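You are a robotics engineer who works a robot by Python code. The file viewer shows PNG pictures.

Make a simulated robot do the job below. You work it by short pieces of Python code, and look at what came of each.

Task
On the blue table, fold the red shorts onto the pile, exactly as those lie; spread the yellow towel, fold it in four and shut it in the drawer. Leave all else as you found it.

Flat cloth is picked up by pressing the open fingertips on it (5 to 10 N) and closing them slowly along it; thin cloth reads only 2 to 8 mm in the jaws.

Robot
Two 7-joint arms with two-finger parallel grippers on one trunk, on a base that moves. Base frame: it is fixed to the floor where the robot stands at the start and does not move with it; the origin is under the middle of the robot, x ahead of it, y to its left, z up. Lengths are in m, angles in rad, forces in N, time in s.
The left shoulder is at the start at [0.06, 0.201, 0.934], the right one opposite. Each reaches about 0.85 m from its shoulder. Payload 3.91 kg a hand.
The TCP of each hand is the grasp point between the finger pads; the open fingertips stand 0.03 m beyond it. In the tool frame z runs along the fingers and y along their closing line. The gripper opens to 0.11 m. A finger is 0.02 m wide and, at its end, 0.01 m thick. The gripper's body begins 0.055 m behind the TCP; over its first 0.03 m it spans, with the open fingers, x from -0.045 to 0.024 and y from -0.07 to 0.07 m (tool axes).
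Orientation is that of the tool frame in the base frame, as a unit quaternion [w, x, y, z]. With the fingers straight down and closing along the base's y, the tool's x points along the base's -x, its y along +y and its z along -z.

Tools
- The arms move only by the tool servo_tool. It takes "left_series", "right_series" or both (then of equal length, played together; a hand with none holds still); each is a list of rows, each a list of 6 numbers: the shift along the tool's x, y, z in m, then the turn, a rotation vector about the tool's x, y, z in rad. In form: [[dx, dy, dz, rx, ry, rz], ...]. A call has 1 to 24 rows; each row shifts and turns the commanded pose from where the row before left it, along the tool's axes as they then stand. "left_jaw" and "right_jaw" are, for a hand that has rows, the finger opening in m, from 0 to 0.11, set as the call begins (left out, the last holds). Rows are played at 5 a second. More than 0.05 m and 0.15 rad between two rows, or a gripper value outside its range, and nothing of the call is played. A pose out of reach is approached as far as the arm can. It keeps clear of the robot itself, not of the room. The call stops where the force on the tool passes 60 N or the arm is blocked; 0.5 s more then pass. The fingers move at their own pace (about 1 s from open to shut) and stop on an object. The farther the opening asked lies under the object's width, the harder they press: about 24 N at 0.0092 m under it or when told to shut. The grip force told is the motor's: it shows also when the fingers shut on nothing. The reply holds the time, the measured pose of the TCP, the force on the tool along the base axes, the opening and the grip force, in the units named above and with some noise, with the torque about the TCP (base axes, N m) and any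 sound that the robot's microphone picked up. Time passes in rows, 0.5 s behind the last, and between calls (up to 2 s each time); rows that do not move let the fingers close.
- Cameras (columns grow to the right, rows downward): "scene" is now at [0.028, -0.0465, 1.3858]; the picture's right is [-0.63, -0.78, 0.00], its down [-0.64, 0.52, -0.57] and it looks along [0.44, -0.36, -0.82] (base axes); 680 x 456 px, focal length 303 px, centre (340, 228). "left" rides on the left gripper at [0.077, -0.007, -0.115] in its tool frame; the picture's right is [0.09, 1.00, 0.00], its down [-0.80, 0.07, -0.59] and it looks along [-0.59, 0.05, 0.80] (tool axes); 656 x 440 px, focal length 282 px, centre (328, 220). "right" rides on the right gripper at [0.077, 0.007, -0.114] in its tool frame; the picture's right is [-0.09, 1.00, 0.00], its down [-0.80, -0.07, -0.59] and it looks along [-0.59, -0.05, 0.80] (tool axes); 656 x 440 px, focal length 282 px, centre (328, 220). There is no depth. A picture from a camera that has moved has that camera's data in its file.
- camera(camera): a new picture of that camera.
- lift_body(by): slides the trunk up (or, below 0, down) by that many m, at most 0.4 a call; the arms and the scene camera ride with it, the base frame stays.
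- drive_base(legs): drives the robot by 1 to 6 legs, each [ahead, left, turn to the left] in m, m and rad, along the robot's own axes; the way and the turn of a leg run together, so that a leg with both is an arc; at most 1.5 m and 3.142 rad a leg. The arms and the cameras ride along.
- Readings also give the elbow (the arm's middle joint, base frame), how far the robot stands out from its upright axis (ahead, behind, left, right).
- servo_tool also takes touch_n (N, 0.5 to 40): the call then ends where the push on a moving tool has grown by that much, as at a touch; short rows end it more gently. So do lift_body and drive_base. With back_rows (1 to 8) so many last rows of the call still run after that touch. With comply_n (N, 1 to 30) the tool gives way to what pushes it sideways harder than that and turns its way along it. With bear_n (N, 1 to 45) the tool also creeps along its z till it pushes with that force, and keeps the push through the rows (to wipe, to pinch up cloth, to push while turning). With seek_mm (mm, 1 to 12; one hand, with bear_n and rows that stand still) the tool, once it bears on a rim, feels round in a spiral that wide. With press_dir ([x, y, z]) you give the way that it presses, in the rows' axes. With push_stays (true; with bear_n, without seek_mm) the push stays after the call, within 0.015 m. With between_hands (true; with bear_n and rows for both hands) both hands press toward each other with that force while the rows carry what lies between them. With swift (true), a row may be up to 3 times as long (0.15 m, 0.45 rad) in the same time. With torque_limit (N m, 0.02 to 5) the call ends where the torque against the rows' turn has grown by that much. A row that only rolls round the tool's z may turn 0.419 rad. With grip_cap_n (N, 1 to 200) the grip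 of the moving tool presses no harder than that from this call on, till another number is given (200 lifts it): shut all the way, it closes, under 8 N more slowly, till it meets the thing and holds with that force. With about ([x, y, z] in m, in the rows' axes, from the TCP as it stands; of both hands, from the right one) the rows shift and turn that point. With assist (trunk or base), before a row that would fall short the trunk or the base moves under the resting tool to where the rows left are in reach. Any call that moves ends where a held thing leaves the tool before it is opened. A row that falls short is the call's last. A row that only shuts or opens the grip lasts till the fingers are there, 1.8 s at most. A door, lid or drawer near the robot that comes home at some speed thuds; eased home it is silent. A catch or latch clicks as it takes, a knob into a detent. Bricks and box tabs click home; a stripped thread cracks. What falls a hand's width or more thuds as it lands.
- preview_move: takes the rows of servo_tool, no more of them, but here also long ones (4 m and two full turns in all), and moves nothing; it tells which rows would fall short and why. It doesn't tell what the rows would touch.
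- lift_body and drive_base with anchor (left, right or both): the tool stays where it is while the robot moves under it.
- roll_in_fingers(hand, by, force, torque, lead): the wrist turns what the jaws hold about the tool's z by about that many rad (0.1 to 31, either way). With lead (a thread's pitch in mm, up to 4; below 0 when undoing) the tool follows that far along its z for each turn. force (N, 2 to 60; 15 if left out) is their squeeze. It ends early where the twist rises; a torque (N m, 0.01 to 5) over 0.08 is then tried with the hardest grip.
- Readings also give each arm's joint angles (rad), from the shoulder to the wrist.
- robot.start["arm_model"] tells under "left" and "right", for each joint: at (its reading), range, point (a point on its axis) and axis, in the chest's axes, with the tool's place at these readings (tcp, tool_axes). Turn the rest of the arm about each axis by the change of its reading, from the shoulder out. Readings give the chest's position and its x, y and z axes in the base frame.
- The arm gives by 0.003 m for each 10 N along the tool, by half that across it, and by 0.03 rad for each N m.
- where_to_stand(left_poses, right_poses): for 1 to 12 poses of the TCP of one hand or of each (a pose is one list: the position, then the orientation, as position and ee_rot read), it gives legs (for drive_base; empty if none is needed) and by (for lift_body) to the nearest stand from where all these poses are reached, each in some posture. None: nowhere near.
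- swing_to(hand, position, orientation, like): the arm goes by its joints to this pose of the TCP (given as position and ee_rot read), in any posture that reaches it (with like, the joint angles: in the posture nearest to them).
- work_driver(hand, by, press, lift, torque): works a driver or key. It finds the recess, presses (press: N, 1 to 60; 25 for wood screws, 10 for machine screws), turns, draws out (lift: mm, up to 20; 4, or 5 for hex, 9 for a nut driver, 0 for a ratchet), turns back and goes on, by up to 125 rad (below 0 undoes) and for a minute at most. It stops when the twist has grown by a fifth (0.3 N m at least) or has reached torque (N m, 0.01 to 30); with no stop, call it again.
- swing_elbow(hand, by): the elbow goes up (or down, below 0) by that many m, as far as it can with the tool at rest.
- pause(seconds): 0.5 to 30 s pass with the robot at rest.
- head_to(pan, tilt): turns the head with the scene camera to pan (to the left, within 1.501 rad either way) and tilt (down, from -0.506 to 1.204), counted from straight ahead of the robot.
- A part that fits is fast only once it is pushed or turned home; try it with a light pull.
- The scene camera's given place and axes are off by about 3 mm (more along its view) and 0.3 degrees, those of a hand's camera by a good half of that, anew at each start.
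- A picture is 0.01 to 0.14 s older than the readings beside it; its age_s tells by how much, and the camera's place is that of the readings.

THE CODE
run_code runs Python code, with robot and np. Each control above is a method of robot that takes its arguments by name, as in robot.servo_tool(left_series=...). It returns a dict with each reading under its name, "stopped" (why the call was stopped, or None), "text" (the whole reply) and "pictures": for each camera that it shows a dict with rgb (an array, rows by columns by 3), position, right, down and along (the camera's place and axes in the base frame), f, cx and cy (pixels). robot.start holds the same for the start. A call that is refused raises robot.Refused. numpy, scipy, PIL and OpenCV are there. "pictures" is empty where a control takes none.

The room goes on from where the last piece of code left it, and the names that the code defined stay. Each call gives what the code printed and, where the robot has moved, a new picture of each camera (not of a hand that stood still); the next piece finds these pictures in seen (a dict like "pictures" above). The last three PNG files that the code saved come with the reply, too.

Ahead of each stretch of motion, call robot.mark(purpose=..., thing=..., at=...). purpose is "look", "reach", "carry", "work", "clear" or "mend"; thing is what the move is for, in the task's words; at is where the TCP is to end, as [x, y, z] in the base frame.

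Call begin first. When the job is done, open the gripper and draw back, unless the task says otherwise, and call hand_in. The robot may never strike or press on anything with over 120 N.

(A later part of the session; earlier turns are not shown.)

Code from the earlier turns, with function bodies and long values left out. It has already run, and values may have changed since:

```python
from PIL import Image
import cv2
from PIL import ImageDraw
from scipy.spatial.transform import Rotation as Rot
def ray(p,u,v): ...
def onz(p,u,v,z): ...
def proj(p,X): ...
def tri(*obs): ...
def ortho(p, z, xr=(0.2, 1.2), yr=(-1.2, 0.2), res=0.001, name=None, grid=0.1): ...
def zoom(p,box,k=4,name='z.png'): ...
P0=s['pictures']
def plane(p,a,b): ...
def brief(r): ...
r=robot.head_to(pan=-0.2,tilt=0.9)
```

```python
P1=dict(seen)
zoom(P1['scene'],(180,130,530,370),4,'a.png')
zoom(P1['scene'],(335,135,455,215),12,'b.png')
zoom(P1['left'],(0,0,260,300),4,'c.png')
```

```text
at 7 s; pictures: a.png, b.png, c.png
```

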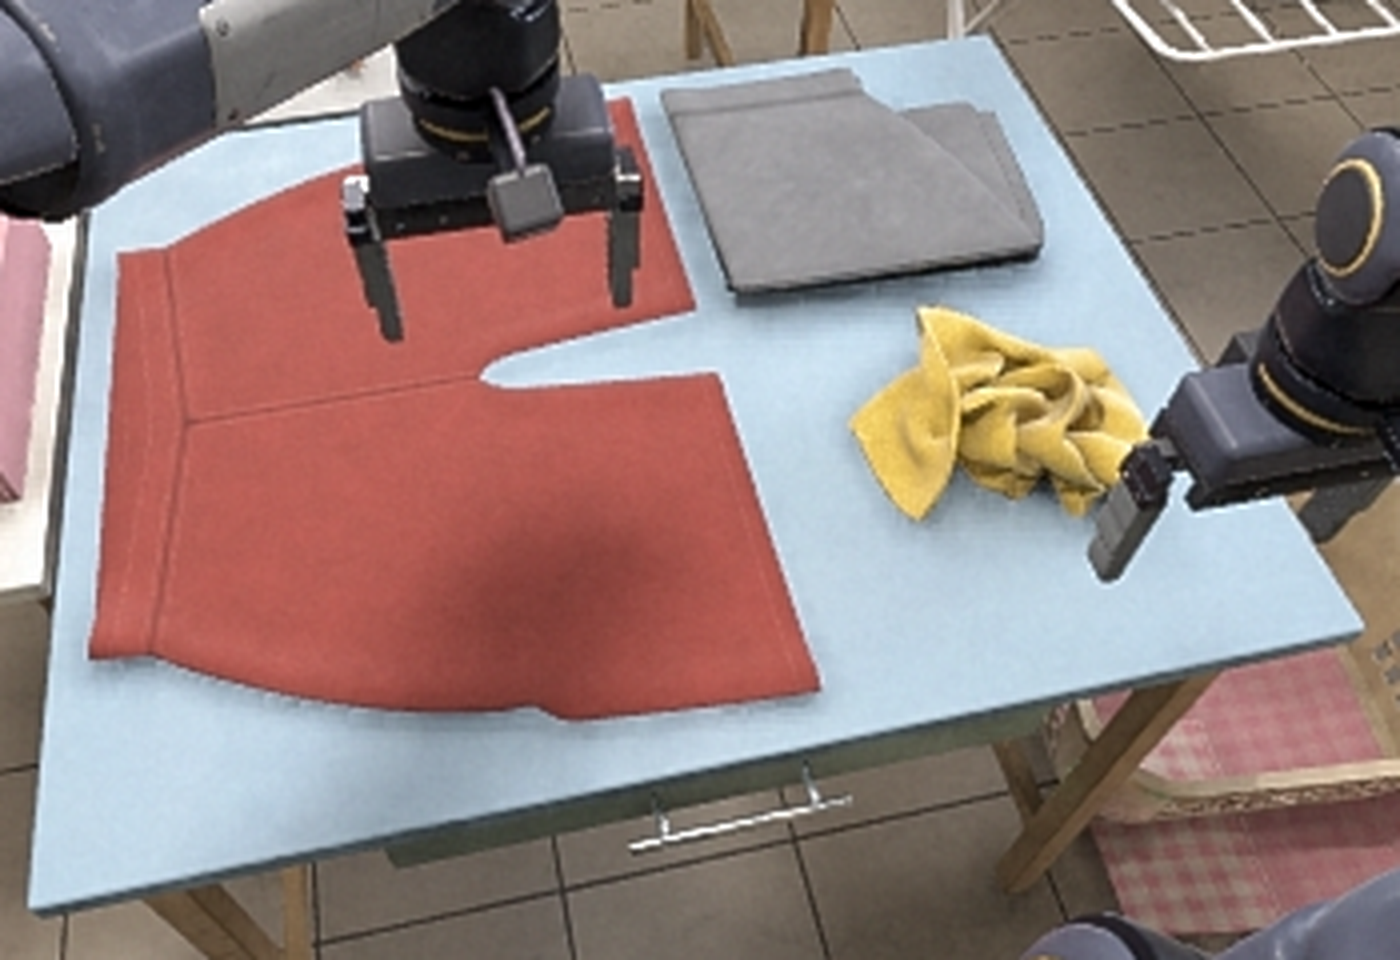

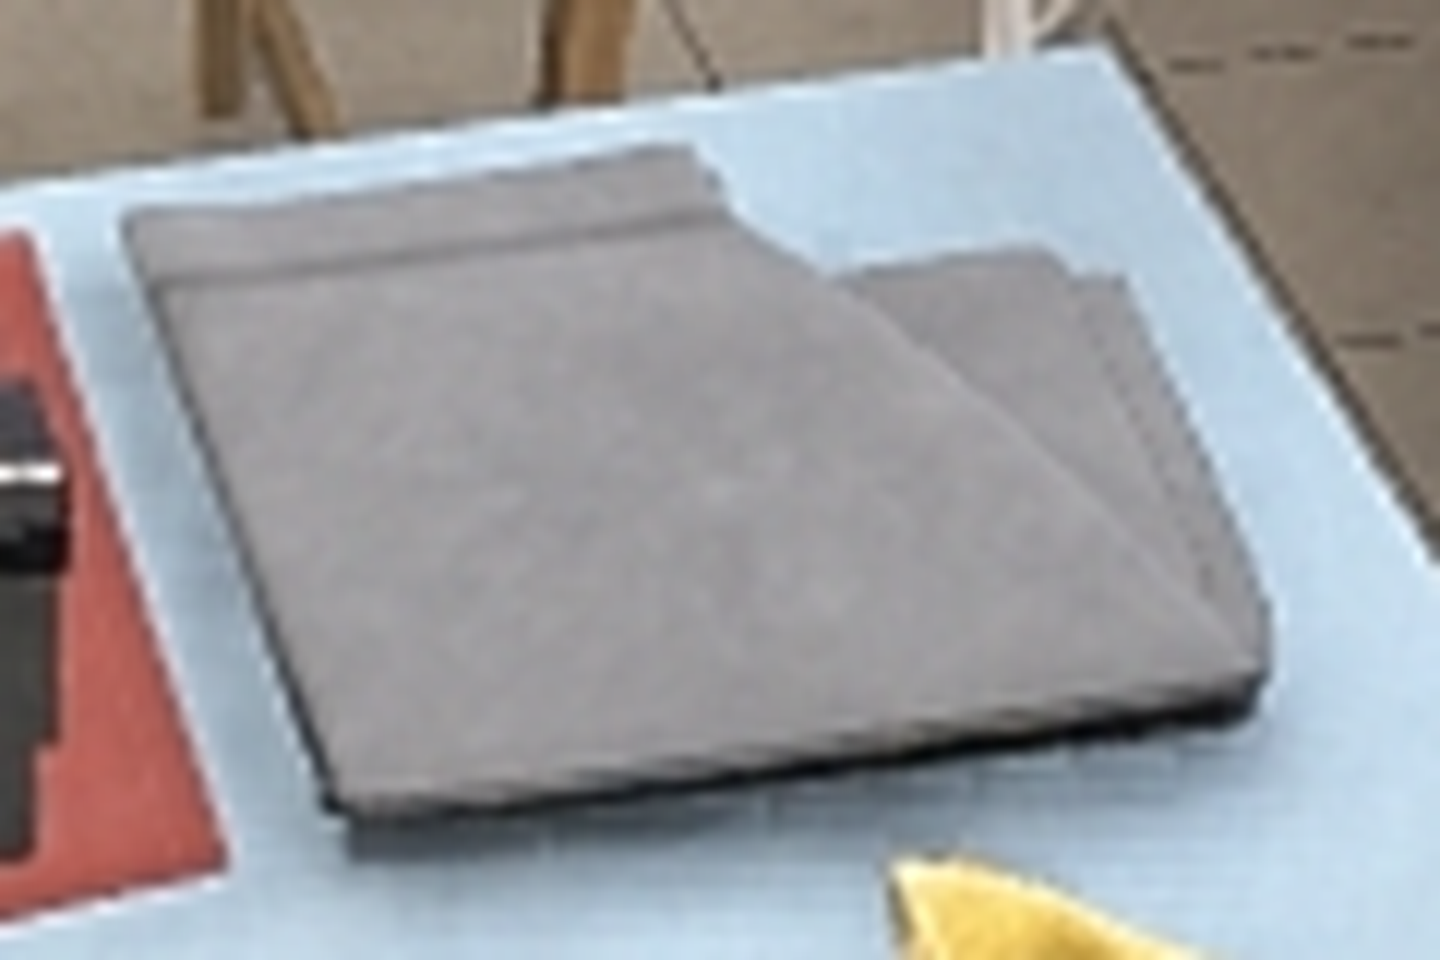

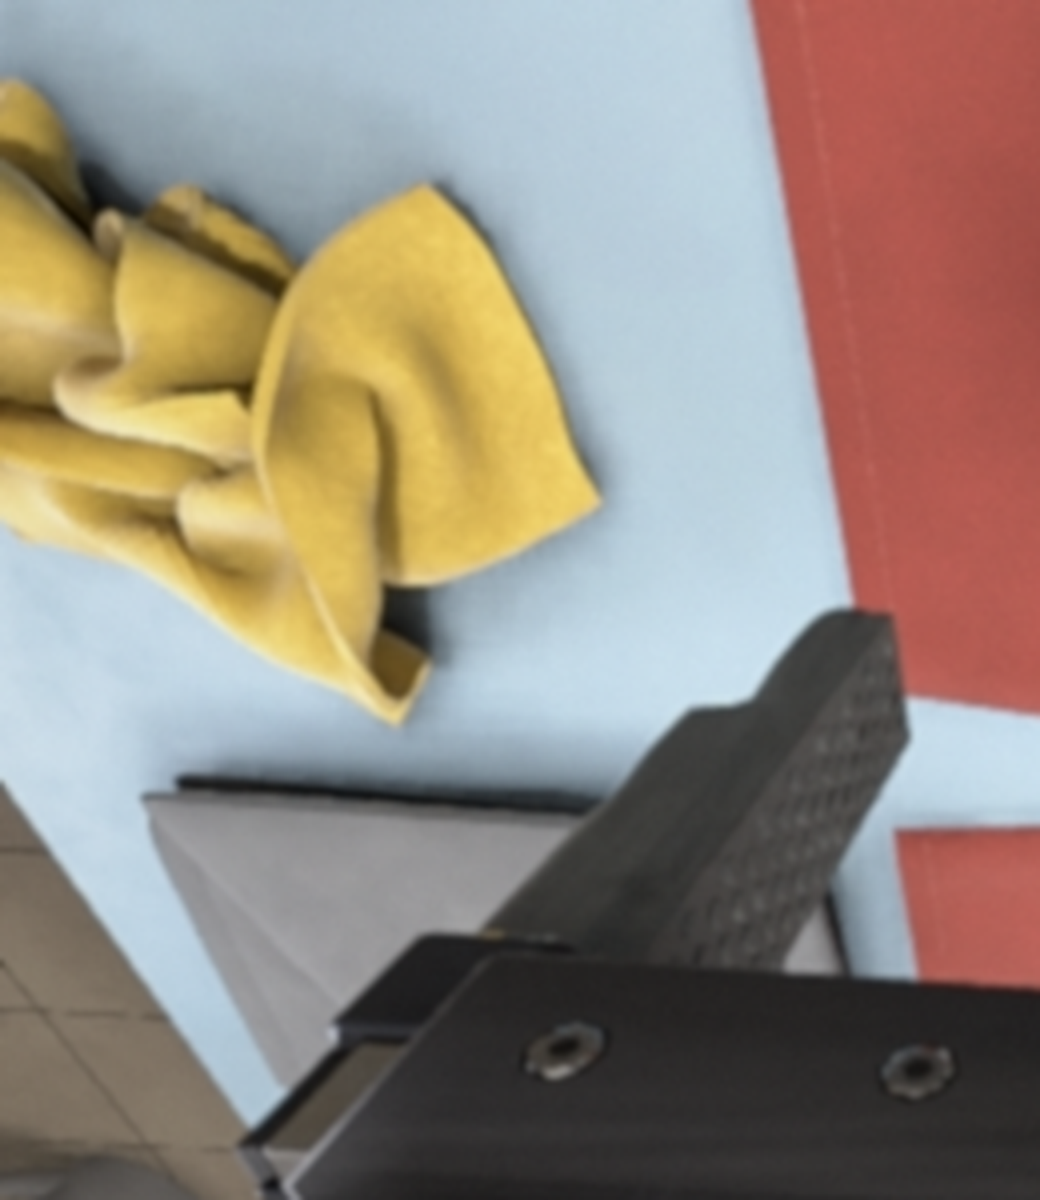

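```python
S1=P1['scene'];S0=P0['scene']
a1=lambda u,v:(S1,180+u/4,130+v/4)
a0=lambda u,v:(S0,130+u/4,20+v/4)
b1=lambda u,v:(S1,335+u/12,135+v/12)
b0=lambda u,v:(S0,235+u/10,35+v/10)
l1=lambda u,v:(P1['left'],u/4,v/4)
def T(n,*o):
    X,e=tri(*o);print(n,np.round(X,4),[x.tolist() for x in e]);return X
c0=T('near left',a1(28,908),a0(447,1148))
c1=T('near right',a1(1364,627),(P1['right'],160,125))
c2=T('far right',b1(1105,43),b0(767,15))
T('hem near out',a1(820,689),(P1['right'],466,122))
T('hem far in',a1(695,308),l1(893,828),a0(657,360))
T('crotch',a1(479,377),(P1['left'],330,198),a0(499,494))
T('waist near',a1(89,657),(P1['left'],549,95),(P0['left'],332,108))
T('pile near right',b1(1270,665),l1(143,797),b0(1240,320))
T('pile far left',b1(122,212),b0(128,358))
T('pile waist right',b1(692,147),b0(535,152))
T('pile near left',b1(340,795),b0(665,650))
T('towel corner',a1(849,427),l1(600,505))
T('handle l',a1(630,848),a0(928,812),(P0['right'],318,165))
T('handle r',a1(851,799),(P0['right'],182,197),(P1['right'],432,70))
```

```text
near left [ 0.3132 -0.0279  0.8121] [[0.3, 0.9], [-1.0, -0.6]]
near right [ 0.4545 -0.9031  0.8109] [[0.7, 0.3], [1.5, 1.0]]
far right [ 1.1307 -0.7927  0.8205] [[-0.1, -0.2], [0.2, 0.2]]
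hem near out [ 0.4296 -0.5205  0.8047] [[0.3, 1.0], [0.1, 2.3]]
hem far in [ 0.7624 -0.4622  0.8231] [[0.2, 0.7], [1.7, 2.3], [0.9, -0.1]]
crotch [ 0.6994 -0.2867  0.8242] [[0.6, 0.1], [1.8, 1.8], [0.9, 0.4]]
waist near [ 0.4704 -0.0335  0.8177] [[1.6, 1.6], [3.2, 1.2], [0.0, 4.4]]
pile near right [ 0.8057 -0.7598  0.8402] [[-0.2, 0.9], [-1.4, 1.9], [-0.0, 0.1]]
pile far left [ 1.0306 -0.4499  0.8388] [[0.1, 0.2], [-0.2, -0.2]]
pile waist right [ 1.0543 -0.6349  0.8414] [[-0.2, -0.4], [0.4, 0.3]]
pile near left [ 0.7726 -0.4939  0.8397] [[0.2, 0.3], [-0.3, -0.3]]
towel corner [ 0.6421 -0.5722  0.817 ] [[0.2, -0.3], [0.7, -0.5]]
handle l [ 0.3571 -0.3892  0.7243] [[0.6, 0.9], [0.2, 0.5], [1.3, 3.6]]
handle r [ 0.3859 -0.5485  0.7121] [[0.7, 1.2], [0.8, 0.7], [0.5, 1.9]]
at 7 s; pictures: none, as the robot has not moved
```

```python
TH=np.radians(9.1);O=np.array([0.312,-0.028,0.0]);RT=Rot.from_rotvec([0,0,TH]).as_matrix()
ZT=0.815
def W(p): return np.array(p,float)@RT.T+O
def Tb(p): return (np.array(p,float)-O)@RT
def ot(p,z=None,xr=(-0.1,0.75),yr=(-0.95,0.05),res=0.0008,name=None,grid=0.05,pts=None):
    z=ZT if z is None else z
    xs=np.arange(xr[1],xr[0],-res);ys=np.arange(yr[1],yr[0],-res)
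    X,Y=np.meshgrid(xs,ys,indexing='ij')
    P=W(np.stack([X,Y,np.full_like(X,z)],-1))
    uv=proj(p,P).astype(np.float32)
    a=(P-np.array(p['position']))@np.array(p['along']);uv[a<0.01]=-100
    im=cv2.remap(np.ascontiguousarray(p['rgb']),uv[...,0]-0.5,uv[...,1]-0.5,cv2.INTER_CUBIC)
    I=Image.fromarray(im);D=ImageDraw.Draw(I,'RGBA')
    if grid:
        for x in np.arange(np.ceil(xr[0]/grid)*grid,xr[1],grid):
            r=(xr[1]-x)/res;D.line([(0,r),(I.width,r)],fill=(0,0,0,45));D.text((2,r),'%.2f'%x,fill=(0,120,0,255))
        for y in np.arange(np.ceil(yr[0]/grid)*grid,yr[1],grid):
            c=(yr[1]-y)/res;D.line([(c,0),(c,I.height)],fill=(0,0,0,45));D.text((c+2,2),'%.2f'%y,fill=(0,120,0,255))
    if pts is not None:
        for q in pts:
            c=(yr[1]-q[1])/res;r=(xr[1]-q[0])/res;D.ellipse([c-3,r-3,c+3,r+3],fill=(0,0,255,255))
    if name:I.save(name)
    return I
def tz(o,z=None): return np.round(Tb(onz(*o,ZT if z is None else z))[:2],3)
ot(S1,name='a.png');ot(P1['left'],name='b.png');ot(P1['right'],name='c.png')
for n,o in [('waist near',a1(89,657)),('waist far',a1(118,254)),('hem near out',a1(820,689)),('hem near in',a1(719,373)),('hem far in',a1(695,308)),('hem far out',a1(630,97)),('crotch',a1(479,377))]: print(n,tz(o,0.819))
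for n,o in [('near right',b1(1270,665)),('far left',b1(122,212)),('waist right',b1(692,147)),('near left',b1(340,795)),('hem',b1(1045,247)),('hem2',b1(1125,275))]: print('pile',n,tz(o,0.84))
print('base',Tb([0.0472,-0.373,0]))
```

```text
waist near [ 0.161 -0.027]
waist far [ 0.549 -0.026]
hem near out [ 0.035 -0.501]
hem near in [ 0.311 -0.503]
hem far in [ 0.383 -0.501]
hem far out [ 0.666 -0.504]
crotch [ 0.347 -0.315]
pile near right [ 0.376 -0.803]
pile far left [ 0.643 -0.53 ]
pile waist right [ 0.636 -0.717]
pile near left [ 0.382 -0.533]
pile hem [ 0.564 -0.81 ]
pile hem2 [ 0.546 -0.83 ]
base [-0.31603171 -0.29877751  0.        ]
at 7 s; pictures: a.png, b.png, c.png
```

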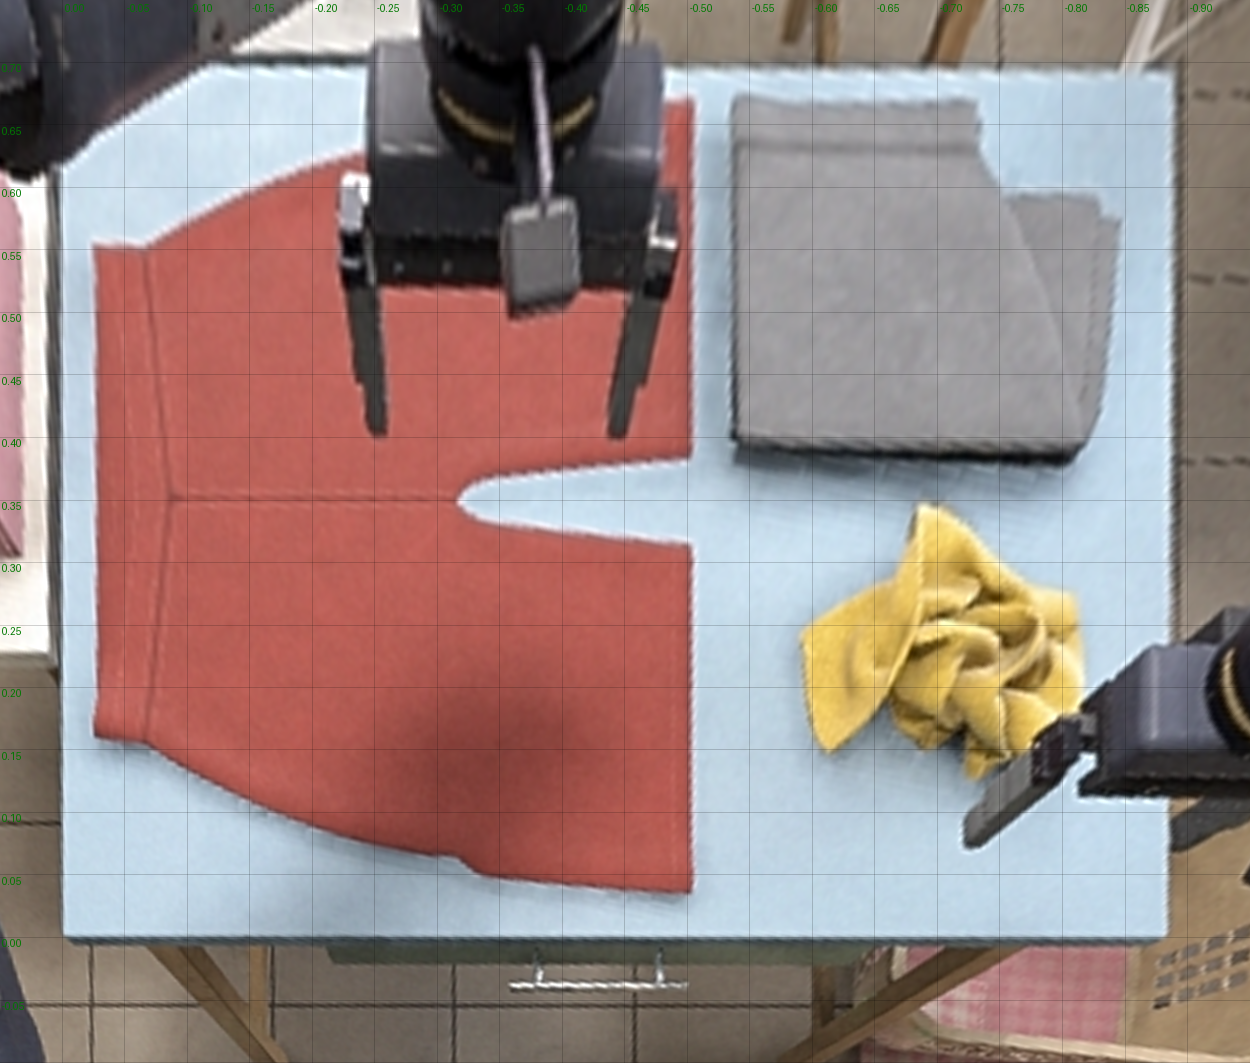

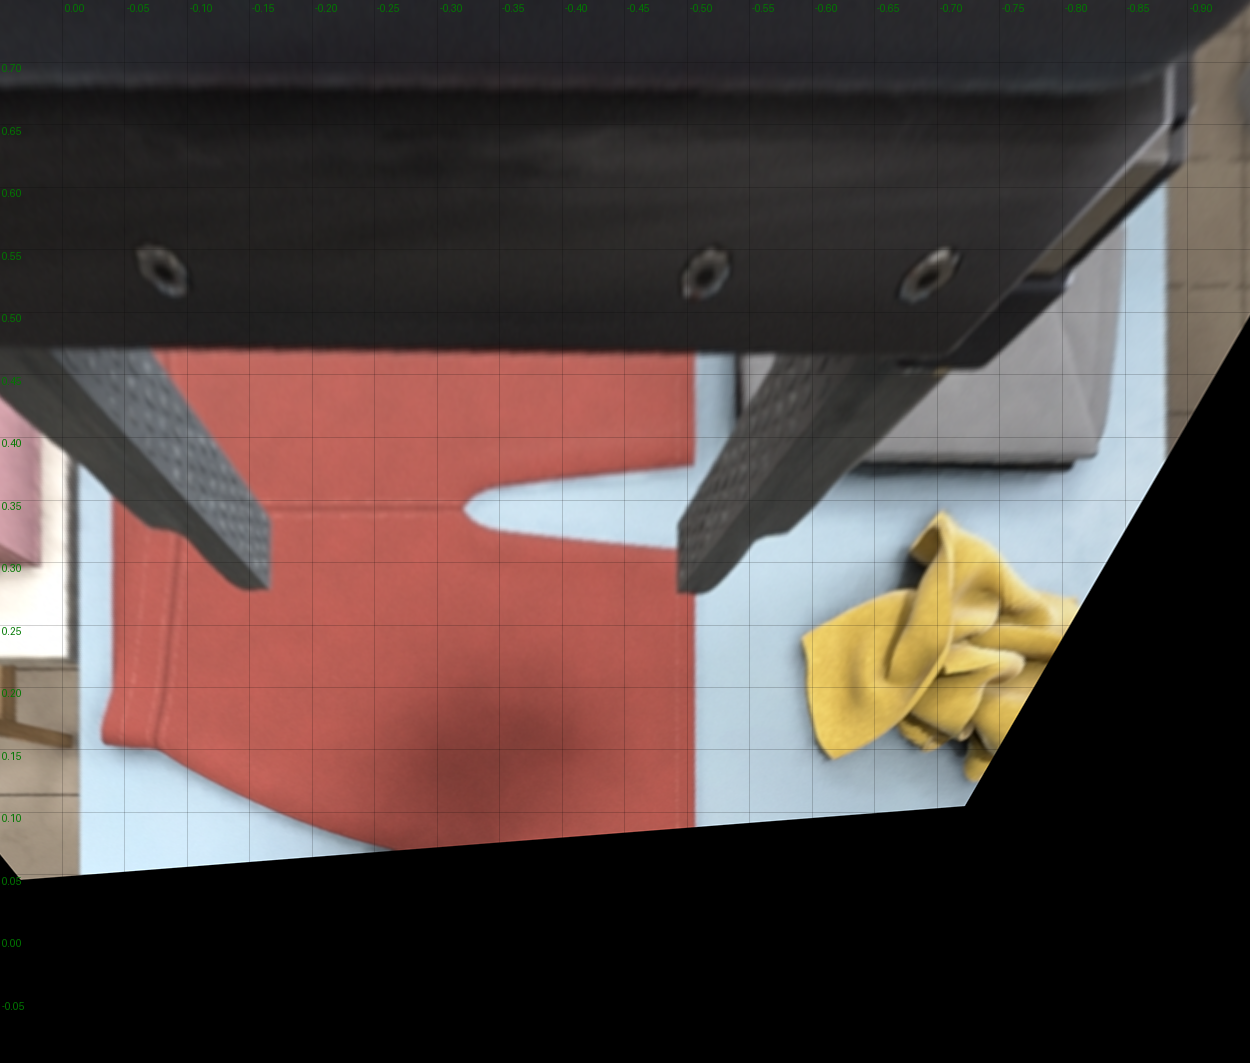

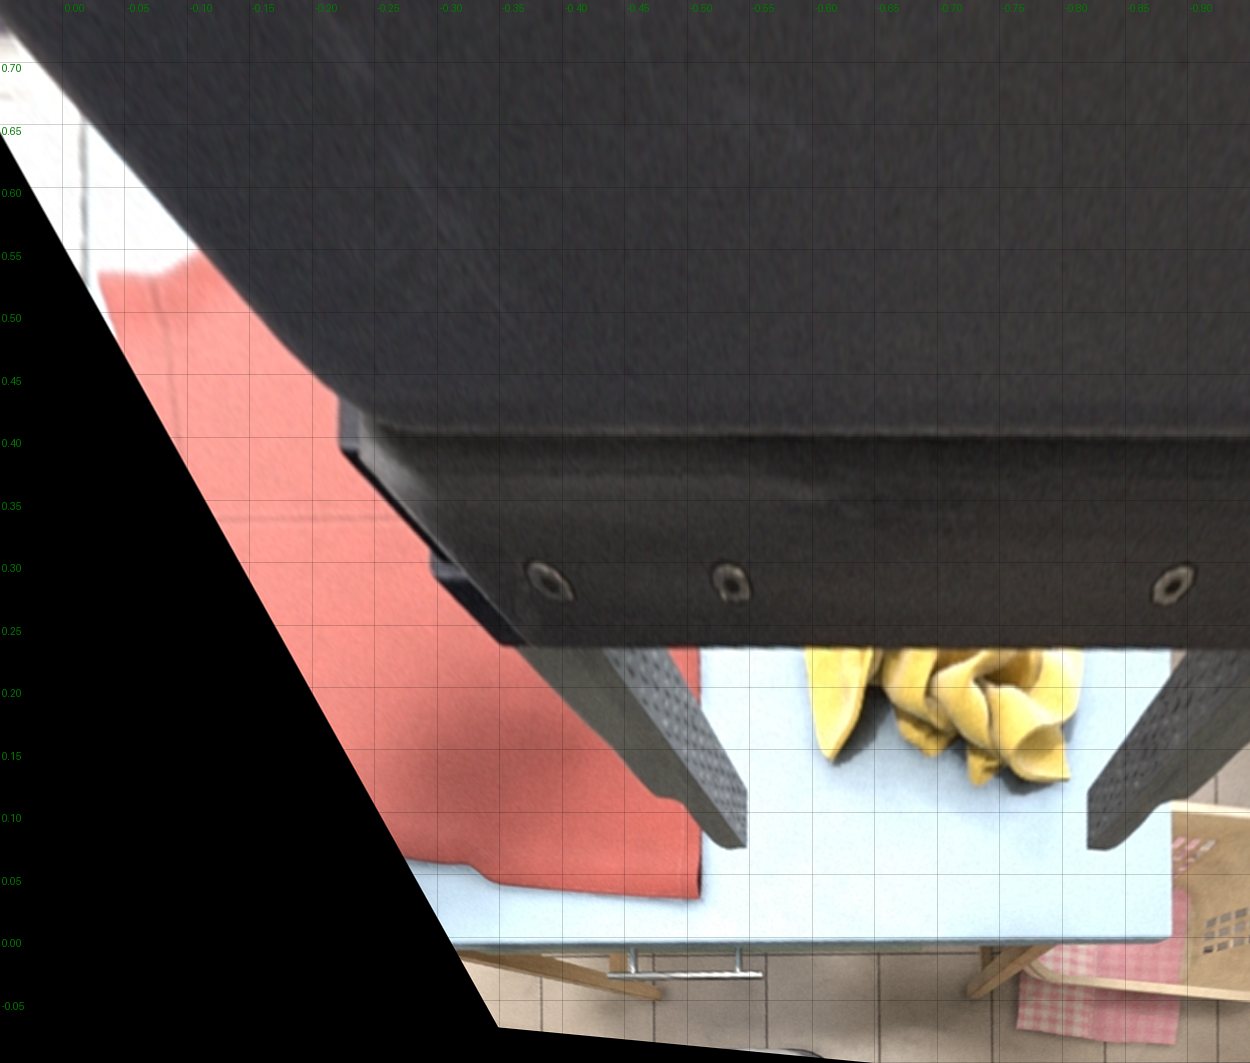

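```python
from scipy.interpolate import PchipInterpolator, CubicSpline
from scipy.spatial.transform import Slerp, RotationSpline
R0=np.diag([-1.,1,-1])
def ori(yaw=0,pitch=0,roll=0):
    # table frame, degrees; pitch>0: fingers point to +X ; roll>0: fingers point to +Y
    return Rot.from_rotvec([np.radians(roll),0,0]).as_matrix()@Rot.from_rotvec([0,-np.radians(pitch),0]).as_matrix()@Rot.from_rotvec([0,0,np.radians(yaw)]).as_matrix()@R0
last=dict(r)
def upd(r):
    last.update({k:v for k,v in r.items() if k!='pictures'});return r
def q2R(q): return Rot.from_quat([q[1],q[2],q[3],q[0]]).as_matrix()
def R2q(R):
    q=Rot.from_matrix(R).as_quat();return [q[3],q[0],q[1],q[2]]
def cur(h):
    R=RT.T@q2R(last[h+'_ee_rot']);p=Tb(last[h+'_position'])+0.03*R[:,2];p[2]-=ZT;return p,R   # fingertip, height over table
def wpose(p,R):
    t=np.array(p,float)-0.03*R[:,2];t[2]+=ZT;return W(t),RT@R
def plist(p,R):
    a,b=wpose(p,R);return list(map(float,a))+list(map(float,R2q(b)))
def rows_from(poses):
    out=[]
    for (p0,Ra),(p1,Rb) in zip(poses[:-1],poses[1:]):
        a,A=wpose(p0,Ra);b,B=wpose(p1,Rb)
        out.append(list(map(float,np.r_[A.T@(b-a),Rot.from_matrix(A.T@B).as_rotvec()])))
    return out
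def plan(paths,v=0.04,w=0.12,n=None,ease=True,start=None):
    # paths: {hand:[(tip,R),...]} same number of waypoints per hand
    full={h:[(start or {}).get(h) or cur(h)]+[(np.array(p,float),R) for p,R in wp] for h,wp in paths.items()}
    m=len(next(iter(full.values())))
    seg=[max(max(np.linalg.norm(f[i+1][0]-f[i][0])/v,Rot.from_matrix(f[i][1].T@f[i+1][1]).magnitude()/w) for f in full.values())+1e-3 for i in range(m-1)]
    t=np.r_[0,np.cumsum(seg)]
    N=n or max(1,int(np.ceil(t[-1]+(1.5 if ease and t[-1]>1 else 0))))
    while True:
        wts=np.ones(N)
        if ease and N>=4: wts[0]=wts[-1]=0.45;wts[1]=wts[-2]=0.85
        ts=np.clip(np.r_[0,np.cumsum(wts)]/wts.sum()*t[-1],0,t[-1])
        res={};ok=True
        for h,f in full.items():
            P=PchipInterpolator(t,np.array([x[0] for x in f]))(ts)
            Rs=Slerp(t,Rot.from_matrix(np.array([x[1] for x in f])))(ts).as_matrix()
            res[h]=rows_from(list(zip(P,Rs)))
            A=np.array(res[h])
            if np.linalg.norm(A[:,:3],axis=1).max()>0.0495 or np.linalg.norm(A[:,3:],axis=1).max()>0.148: ok=False
        if ok: return res
        N+=1
def state():
    for h in ('left','right'):
        p,R=cur(h);print(h,'tip',np.round(p,4),'z',np.round(R[:,2],2),'x',np.round(R[:,0],2),'F',np.round(RT.T@np.array(last[h+'_wrist_force']),1),'w',last[h+'_gripper_width'],'g',last[h+'_grip_force'],'q',np.round(last[h+'_joint angles'],2).tolist())
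    b=last['robot x, y, heading'];print('base',np.round(Tb([b[0],b[1],0])[:2],3),'hd',round(np.degrees(b[2]-TH),1),'chest z',last['chest position'][2],'t',last['t'],'stopped',last['stopped'])
def extra(r):
    for l in r['text'].split('\n'):
        if not any(l.startswith(k) for k in ('t:','left_','right_','trunk travel','robot x','stands out','chest','head pan')): print('  >',l)
def go(left=None,right=None,lj=None,rj=None,v=0.04,w=0.12,n=None,ease=True,hold=0,**kw):
    paths={h:x for h,x in (('left',left),('right',right)) if x is not None}
    res=plan(paths,v,w,n,ease)
    for h in res: res[h]+=[[0.]*6]*hold
    N=len(next(iter(res.values())))
    k=int(np.ceil(N/24));sz=int(np.ceil(N/k))
    for i in range(0,N,sz):
        a={h+'_series':res[h][i:i+sz] for h in res}
        if lj is not None and 'left' in res:a['left_jaw']=lj
        if rj is not None and 'right' in res:a['right_jaw']=rj
        r=upd(robot.servo_tool(**a,**kw));extra(r)
        if r['stopped']:break
    state();return r
def still(hands,n=1,lj=None,rj=None,**kw):
    a={h+'_series':[[0.]*6]*n for h in hands}
    if lj is not None:a['left_jaw']=lj
    if rj is not None:a['right_jaw']=rj
    r=upd(robot.servo_tool(**a,**kw));extra(r);state();return r
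def prev(left=None,right=None):
    paths={h:x for h,x in (('left',left),('right',right)) if x is not None}
    m=max(len(x) for x in paths.values())
    res=plan(paths)
    if len(next(iter(res.values())))>24:
        res={h:rows_from([cur(h)]+[(np.array(p,float),R) for p,R in wp]) for h,wp in paths.items()}
    r=robot.preview_move(**{h+'_series':res[h] for h in res});print(r['text'] if isinstance(r,dict) else r)
def mark(purpose,thing,p,R=None):
    robot.mark(purpose=purpose,thing=thing,at=[float(x) for x in wpose(p,ori() if R is None else R)[0]])
state()
# pink box corner
zoom(S1,(100,100,220,290),6,'a.png')
prev(left=[([0.178,-0.047,0.05],ori(90))],right=[([0.055,-0.485,0.05],ori(-90))])
prev(left=[([0.178,-0.047,0.05],ori(-90))],right=[([0.055,-0.485,0.05],ori(90))])
```

```text
left tip [ 0.1626 -0.3371  0.2695] z [ 0.  0. -1.] x [-1.    0.01 -0.  ] F [-0.1  0.1 -0.1] w 0.11 g 0.0 q [-0.6, 0.75, 0.01, 1.26, -0.3, 1.34, 0.71]
right tip [-0.0153 -0.6753  0.2043] z [-0.  0. -1.] x [-1.  0.  0.] F [-0.1  0.1 -0.1] w 0.11 g 0.0 q [0.47, -0.01, 0.04, 2.07, -0.39, 0.97, -0.23]
base [-0.316 -0.299] hd -0.5 chest z 1.1141 t 6.8 stopped None
every row is in reach
every row is in reach
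at 7 s; pictures: scene, a.png
```

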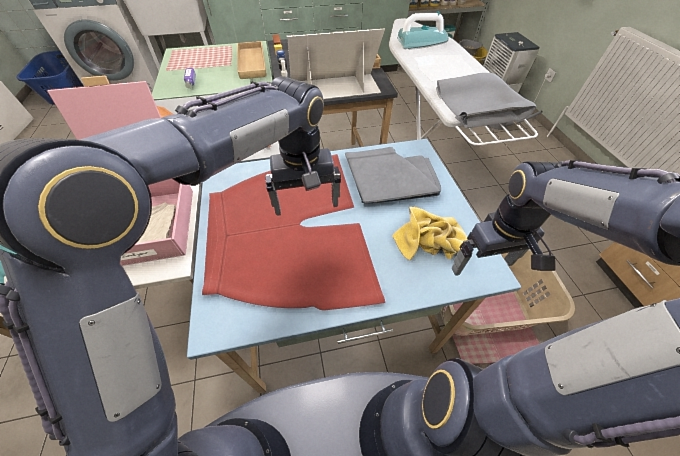

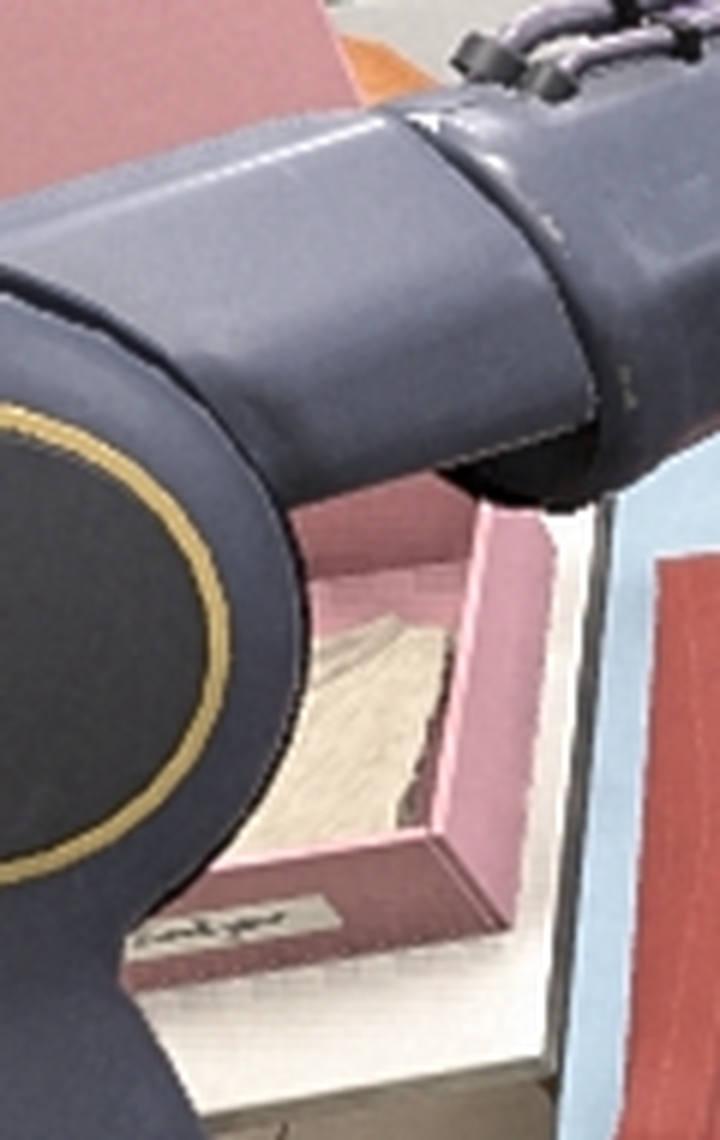

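```python
mark("reach","red shorts",[0.178,-0.047,0.0])
r=go(left=[([0.178,-0.050,0.06],ori(90))],right=[([0.055,-0.485,0.06],ori(-90))],lj=0.055,rj=0.055)
```

```text
> left joints allow a turn about the tool's z of: [5.236, -2.269]
  > right joints allow a turn about the tool's z of: [2.443, -5.76]
left tip [ 0.178  -0.0492  0.0597] z [-0. -0. -1.] x [-0. -1.  0.] F [-0.1 -0.1  0. ] w 0.0548 g 0.2 q [-0.2, 0.8, -0.44, 1.67, -0.05, 0.68, 1.5]
right tip [ 0.0543 -0.4841  0.0605] z [ 0. -0. -1.] x [ 0.  1. -0.] F [0. 0. 0.] w 0.0554 g 0.1 q [-0.16, 0.61, -0.13, 2.14, -0.62, 0.5, 2.18]
base [-0.316 -0.299] hd -0.5 chest z 1.1144 t 11.0 stopped None
at 11 s; pictures: scene, right, left
```

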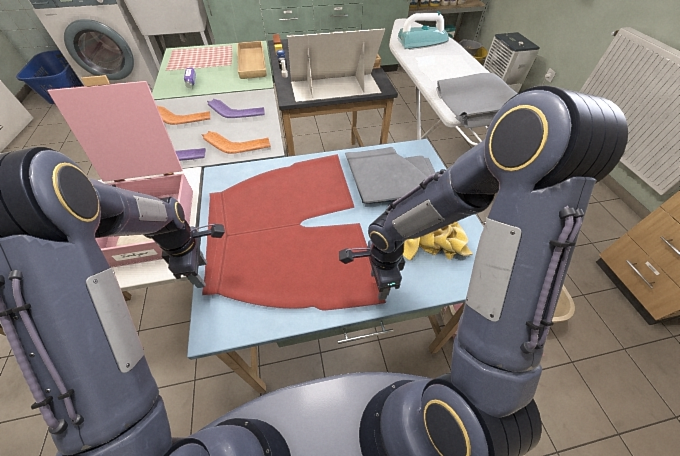

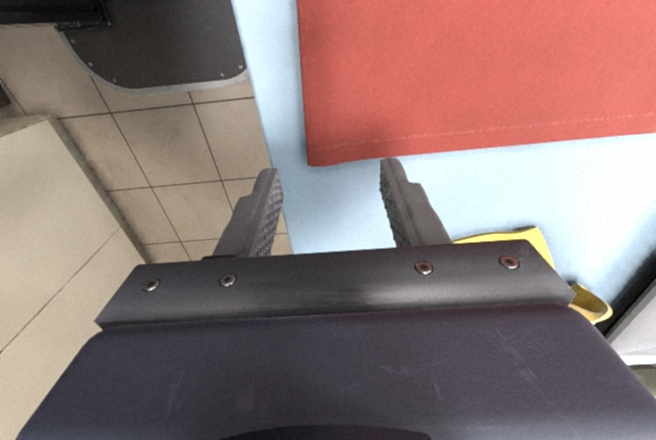

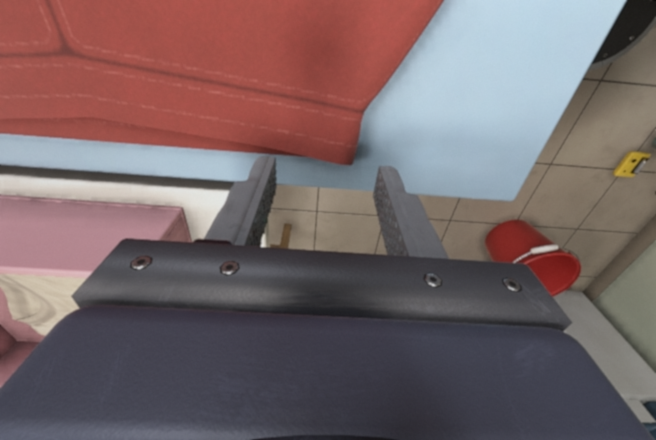

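```python
P2=dict(seen)
ot(P2['left'],xr=(0.0,0.4),yr=(-0.25,0.05),res=0.0004,name='a.png',grid=0.02,pts=[(0.178-0.0275,-0.05),(0.178+0.0275,-0.05)])
ot(P2['right'],xr=(-0.1,0.3),yr=(-0.65,-0.35),res=0.0004,name='b.png',grid=0.02,pts=[(0.055-0.0275,-0.485),(0.055+0.0275,-0.485)])
zoom(P2['right'],(0,0,300,140),4,'c.png')
print(Tb(T('hem',(P2['right'],309,166),(P1['right'],466,122))))
print(Tb(T('waist',(P2['left'],352,165),(P1['left'],549,95),(P0['left'],332,108))))
print(Tb(T('table corner',(P2['left'],515,201),a1(28,908),a0(447,1148))))
for z in (0.1,0.2,0.3,0.4):
    print(z,[np.round(Tb(onz(P2['right'],u,v,z))[:2],3) for u,v in [(56,30),(120,92),(247,75),(108,22)]])
print(last['stands out'])
```

```text
hem [ 0.4268 -0.5235  0.8079] [[-1.0, -0.4], [-0.4, 0.7]]
[ 0.03495959 -0.50736616  0.80790771]
waist [ 0.4708 -0.0322  0.8086] [[2.0, -0.9], [-0.4, 0.1], [1.5, 1.7]]
[ 0.15608869 -0.0292569   0.80855248]
table corner [ 0.3166 -0.0272  0.8032] [[-0.6, 3.2], [1.9, 0.5], [-0.9, -0.1]]
[4.70624232e-03 5.24346874e-05 8.03219837e-01]
0.1 [array([-0.675, -0.382]), array([-0.586, -0.548]), array([-0.189, -0.538]), array([-0.525, -0.378])]
0.2 [array([-0.595, -0.385]), array([-0.515, -0.532]), array([-0.162, -0.524]), array([-0.461, -0.381])]
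0.3 [array([-0.515, -0.387]), array([-0.445, -0.517]), array([-0.135, -0.509]), array([-0.398, -0.384])]
0.4 [array([-0.435, -0.39 ]), array([-0.375, -0.502]), array([-0.108, -0.495]), array([-0.334, -0.388])]
[0.55, 0.29, 0.3, 0.33]
at 11 s; pictures: a.png, b.png, c.png
```

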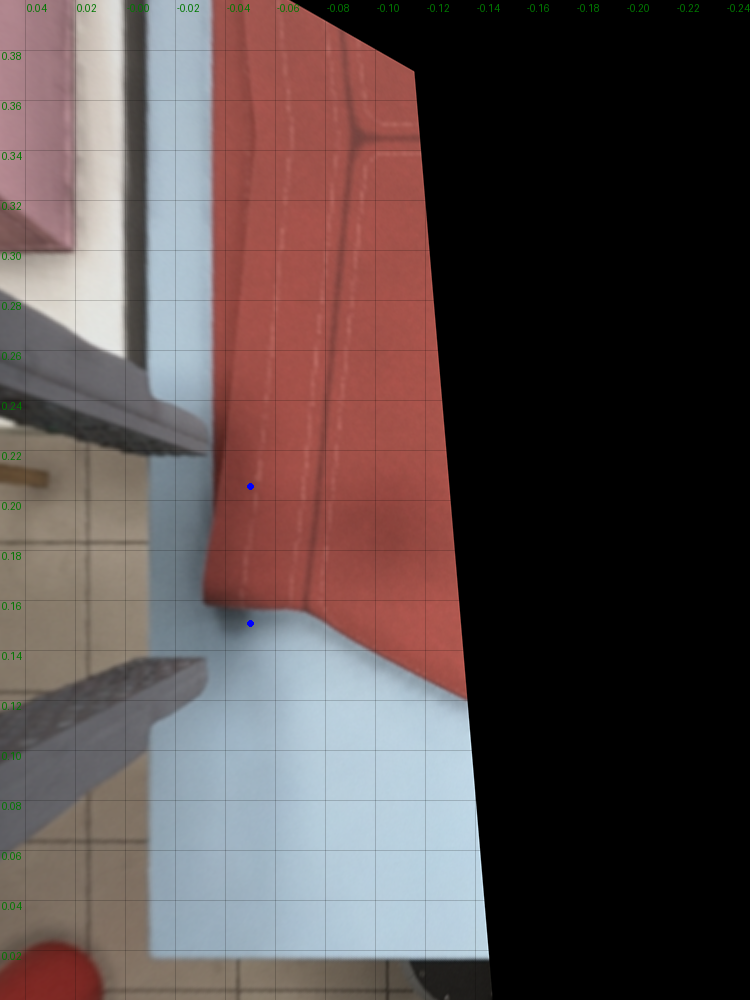

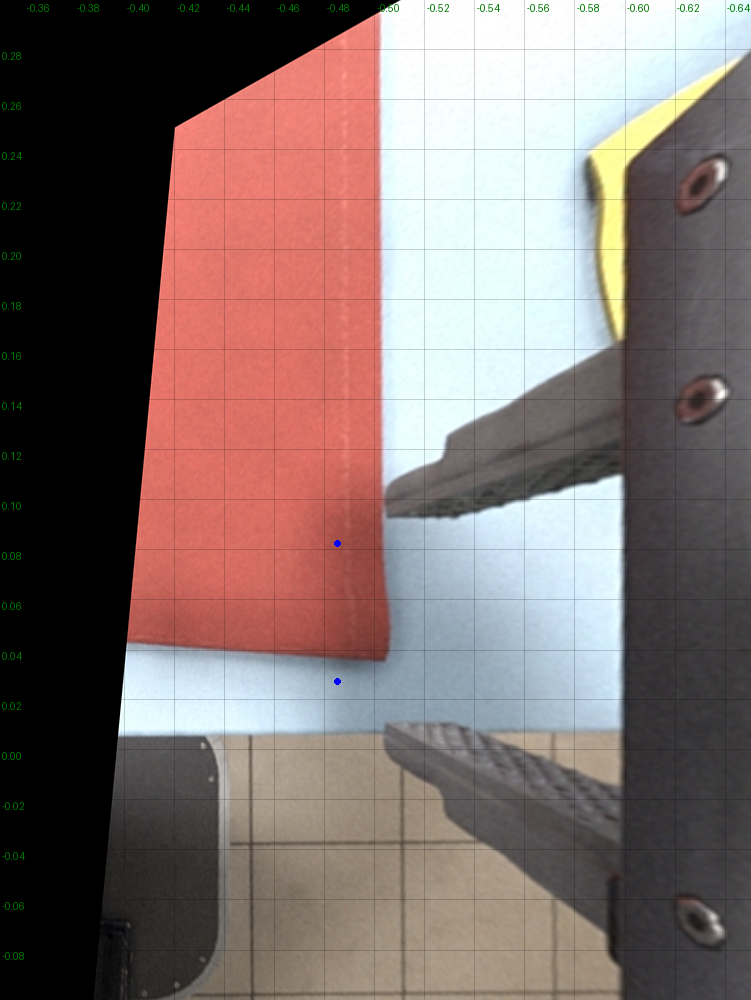

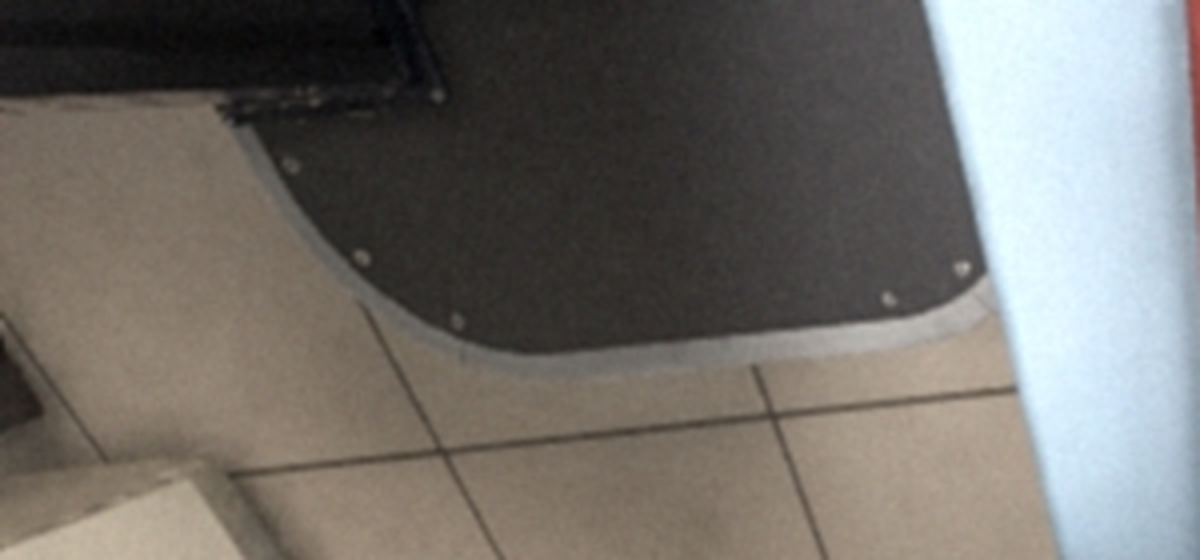

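```python
ZT=0.80
r=go(left=[([0.177,-0.050,0.016],ori(90))],right=[([0.056,-0.488,0.016],ori(-90))],v=0.025)
r=still(['left','right'],n=8,bear_n=7)
```

```text
> left joints allow a turn about the tool's z of: [5.236, -2.269]
  > right joints allow a turn about the tool's z of: [2.443, -5.76]
left tip [ 0.176  -0.0502  0.0167] z [-0. -0. -1.] x [-0. -1.  0.] F [ 0.1 -0.2  0. ] w 0.0548 g 0.0 q [-0.14, 0.92, -0.42, 1.66, -0.03, 0.55, 1.48]
right tip [ 0.0561 -0.4885  0.0166] z [-0. -0. -1.] x [-0.  1. -0.] F [0.2 0.2 0. ] w 0.0554 g 0.2 q [-0.16, 0.8, -0.22, 2.11, -0.68, 0.32, 2.22]
base [-0.316 -0.299] hd -0.5 chest z 1.1144 t 12.3 stopped None
  > left joints allow a turn about the tool's z of: [5.236, -2.269]
  > right joints allow a turn about the tool's z of: [2.443, -5.76]
left tip [ 0.1766 -0.0498  0.0028] z [ 0.01 -0.   -1.  ] x [-0. -1.  0.] F [-1.4  0.1  7.7] w 0.0546 g 0.0 q [-0.12, 0.96, -0.41, 1.66, -0.02, 0.52, 1.48]
right tip [ 0.0559 -0.4885  0.0028] z [ 0. -0. -1.] x [-0.  1. -0.] F [-0.2 -0.9  7.2] w 0.0554 g 0.1 q [-0.17, 0.85, -0.25, 2.1, -0.69, 0.26, 2.23]
base [-0.316 -0.299] hd -0.5 chest z 1.1147 t 14.2 stopped None
at 14 s; pictures: scene, right, left
```

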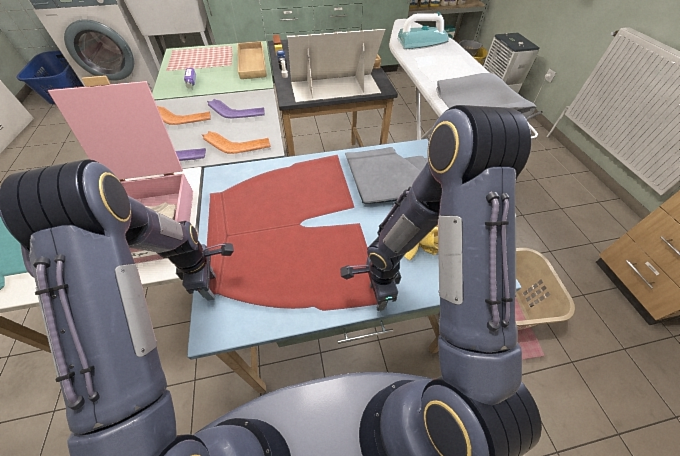

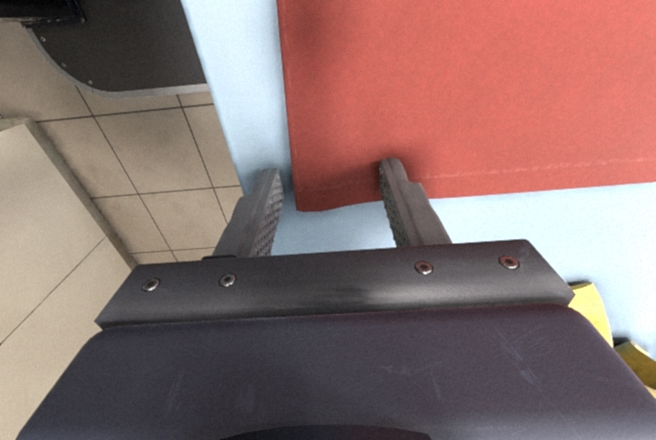

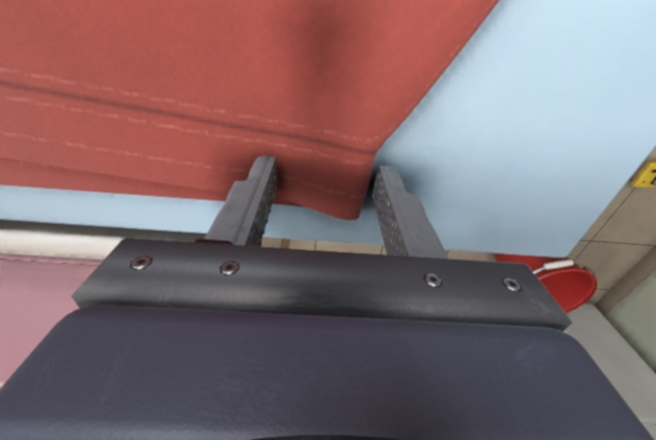

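```python
mark("work","red shorts",[0.177,-0.05,0.003])
r=still(['left','right'],n=8,lj=0.0,rj=0.0,bear_n=7,grip_cap_n=7)
```

```text
> left joints allow a turn about the tool's z of: [5.236, -2.269]
  > right joints allow a turn about the tool's z of: [2.443, -5.76]
left tip [ 0.1783 -0.0504  0.0033] z [ 0.01 -0.   -1.  ] x [-0. -1.  0.] F [ 1.4 -1.4  6.4] w 0.0061 g 8.4 q [-0.12, 0.96, -0.41, 1.65, -0.02, 0.53, 1.48]
right tip [ 0.0571 -0.4878  0.003 ] z [ 0.01  0.   -1.  ] x [-0.01  1.    0.  ] F [0.9 0.4 7.4] w 0.0149 g 5.0 q [-0.17, 0.85, -0.25, 2.1, -0.68, 0.26, 2.22]
base [-0.316 -0.299] hd -0.5 chest z 1.1144 t 19.8 stopped None
at 20 s; pictures: scene, right, left
```

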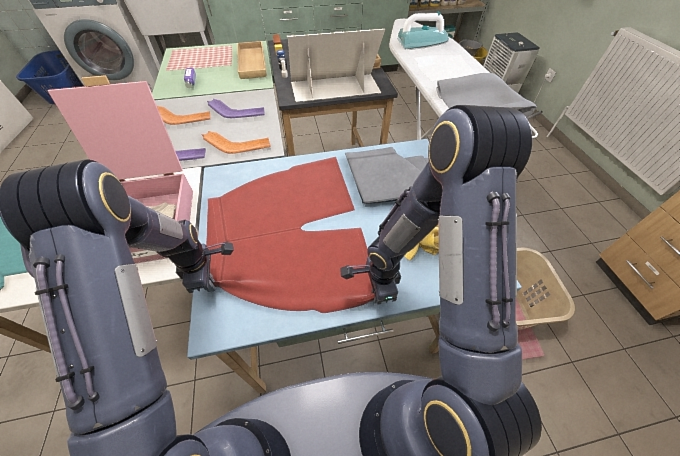

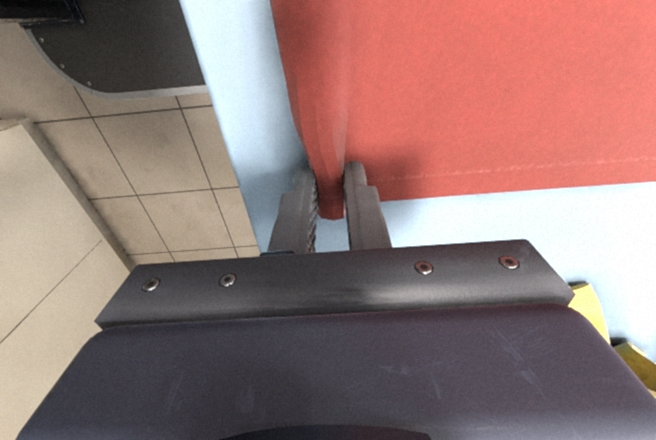

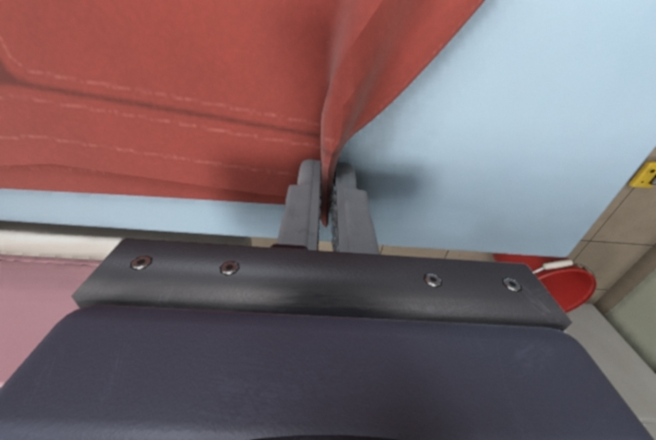

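```python
r=still(['left','right'],n=2,lj=0.0,rj=0.0,grip_cap_n=200)
p=r['pictures']['scene'] if 'scene' in r['pictures'] else robot.camera(camera='scene')['pictures']['scene']
ot(p,z=0.804,name='a.png')
ot(P2['scene'],z=0.804,name='b.png')
```

```text
> left joints allow a turn about the tool's z of: [5.236, -2.269]
  > right joints allow a turn about the tool's z of: [2.443, -5.76]
left tip [ 0.1781 -0.0504  0.0033] z [ 0.01 -0.01 -1.  ] x [-0.   -1.    0.01] F [ 2.2 -1.1  6.1] w 0.0053 g 24.1 q [-0.12, 0.96, -0.41, 1.66, -0.02, 0.52, 1.47]
right tip [ 0.0567 -0.4879  0.0033] z [ 0.01  0.01 -1.  ] x [-0.    1.    0.01] F [1.4 0.4 7.5] w 0.0122 g 20.8 q [-0.17, 0.84, -0.25, 2.1, -0.68, 0.26, 2.22]
base [-0.316 -0.299] hd -0.5 chest z 1.1145 t 21.0 stopped None
at 21 s; pictures: scene, a.png, b.png
```

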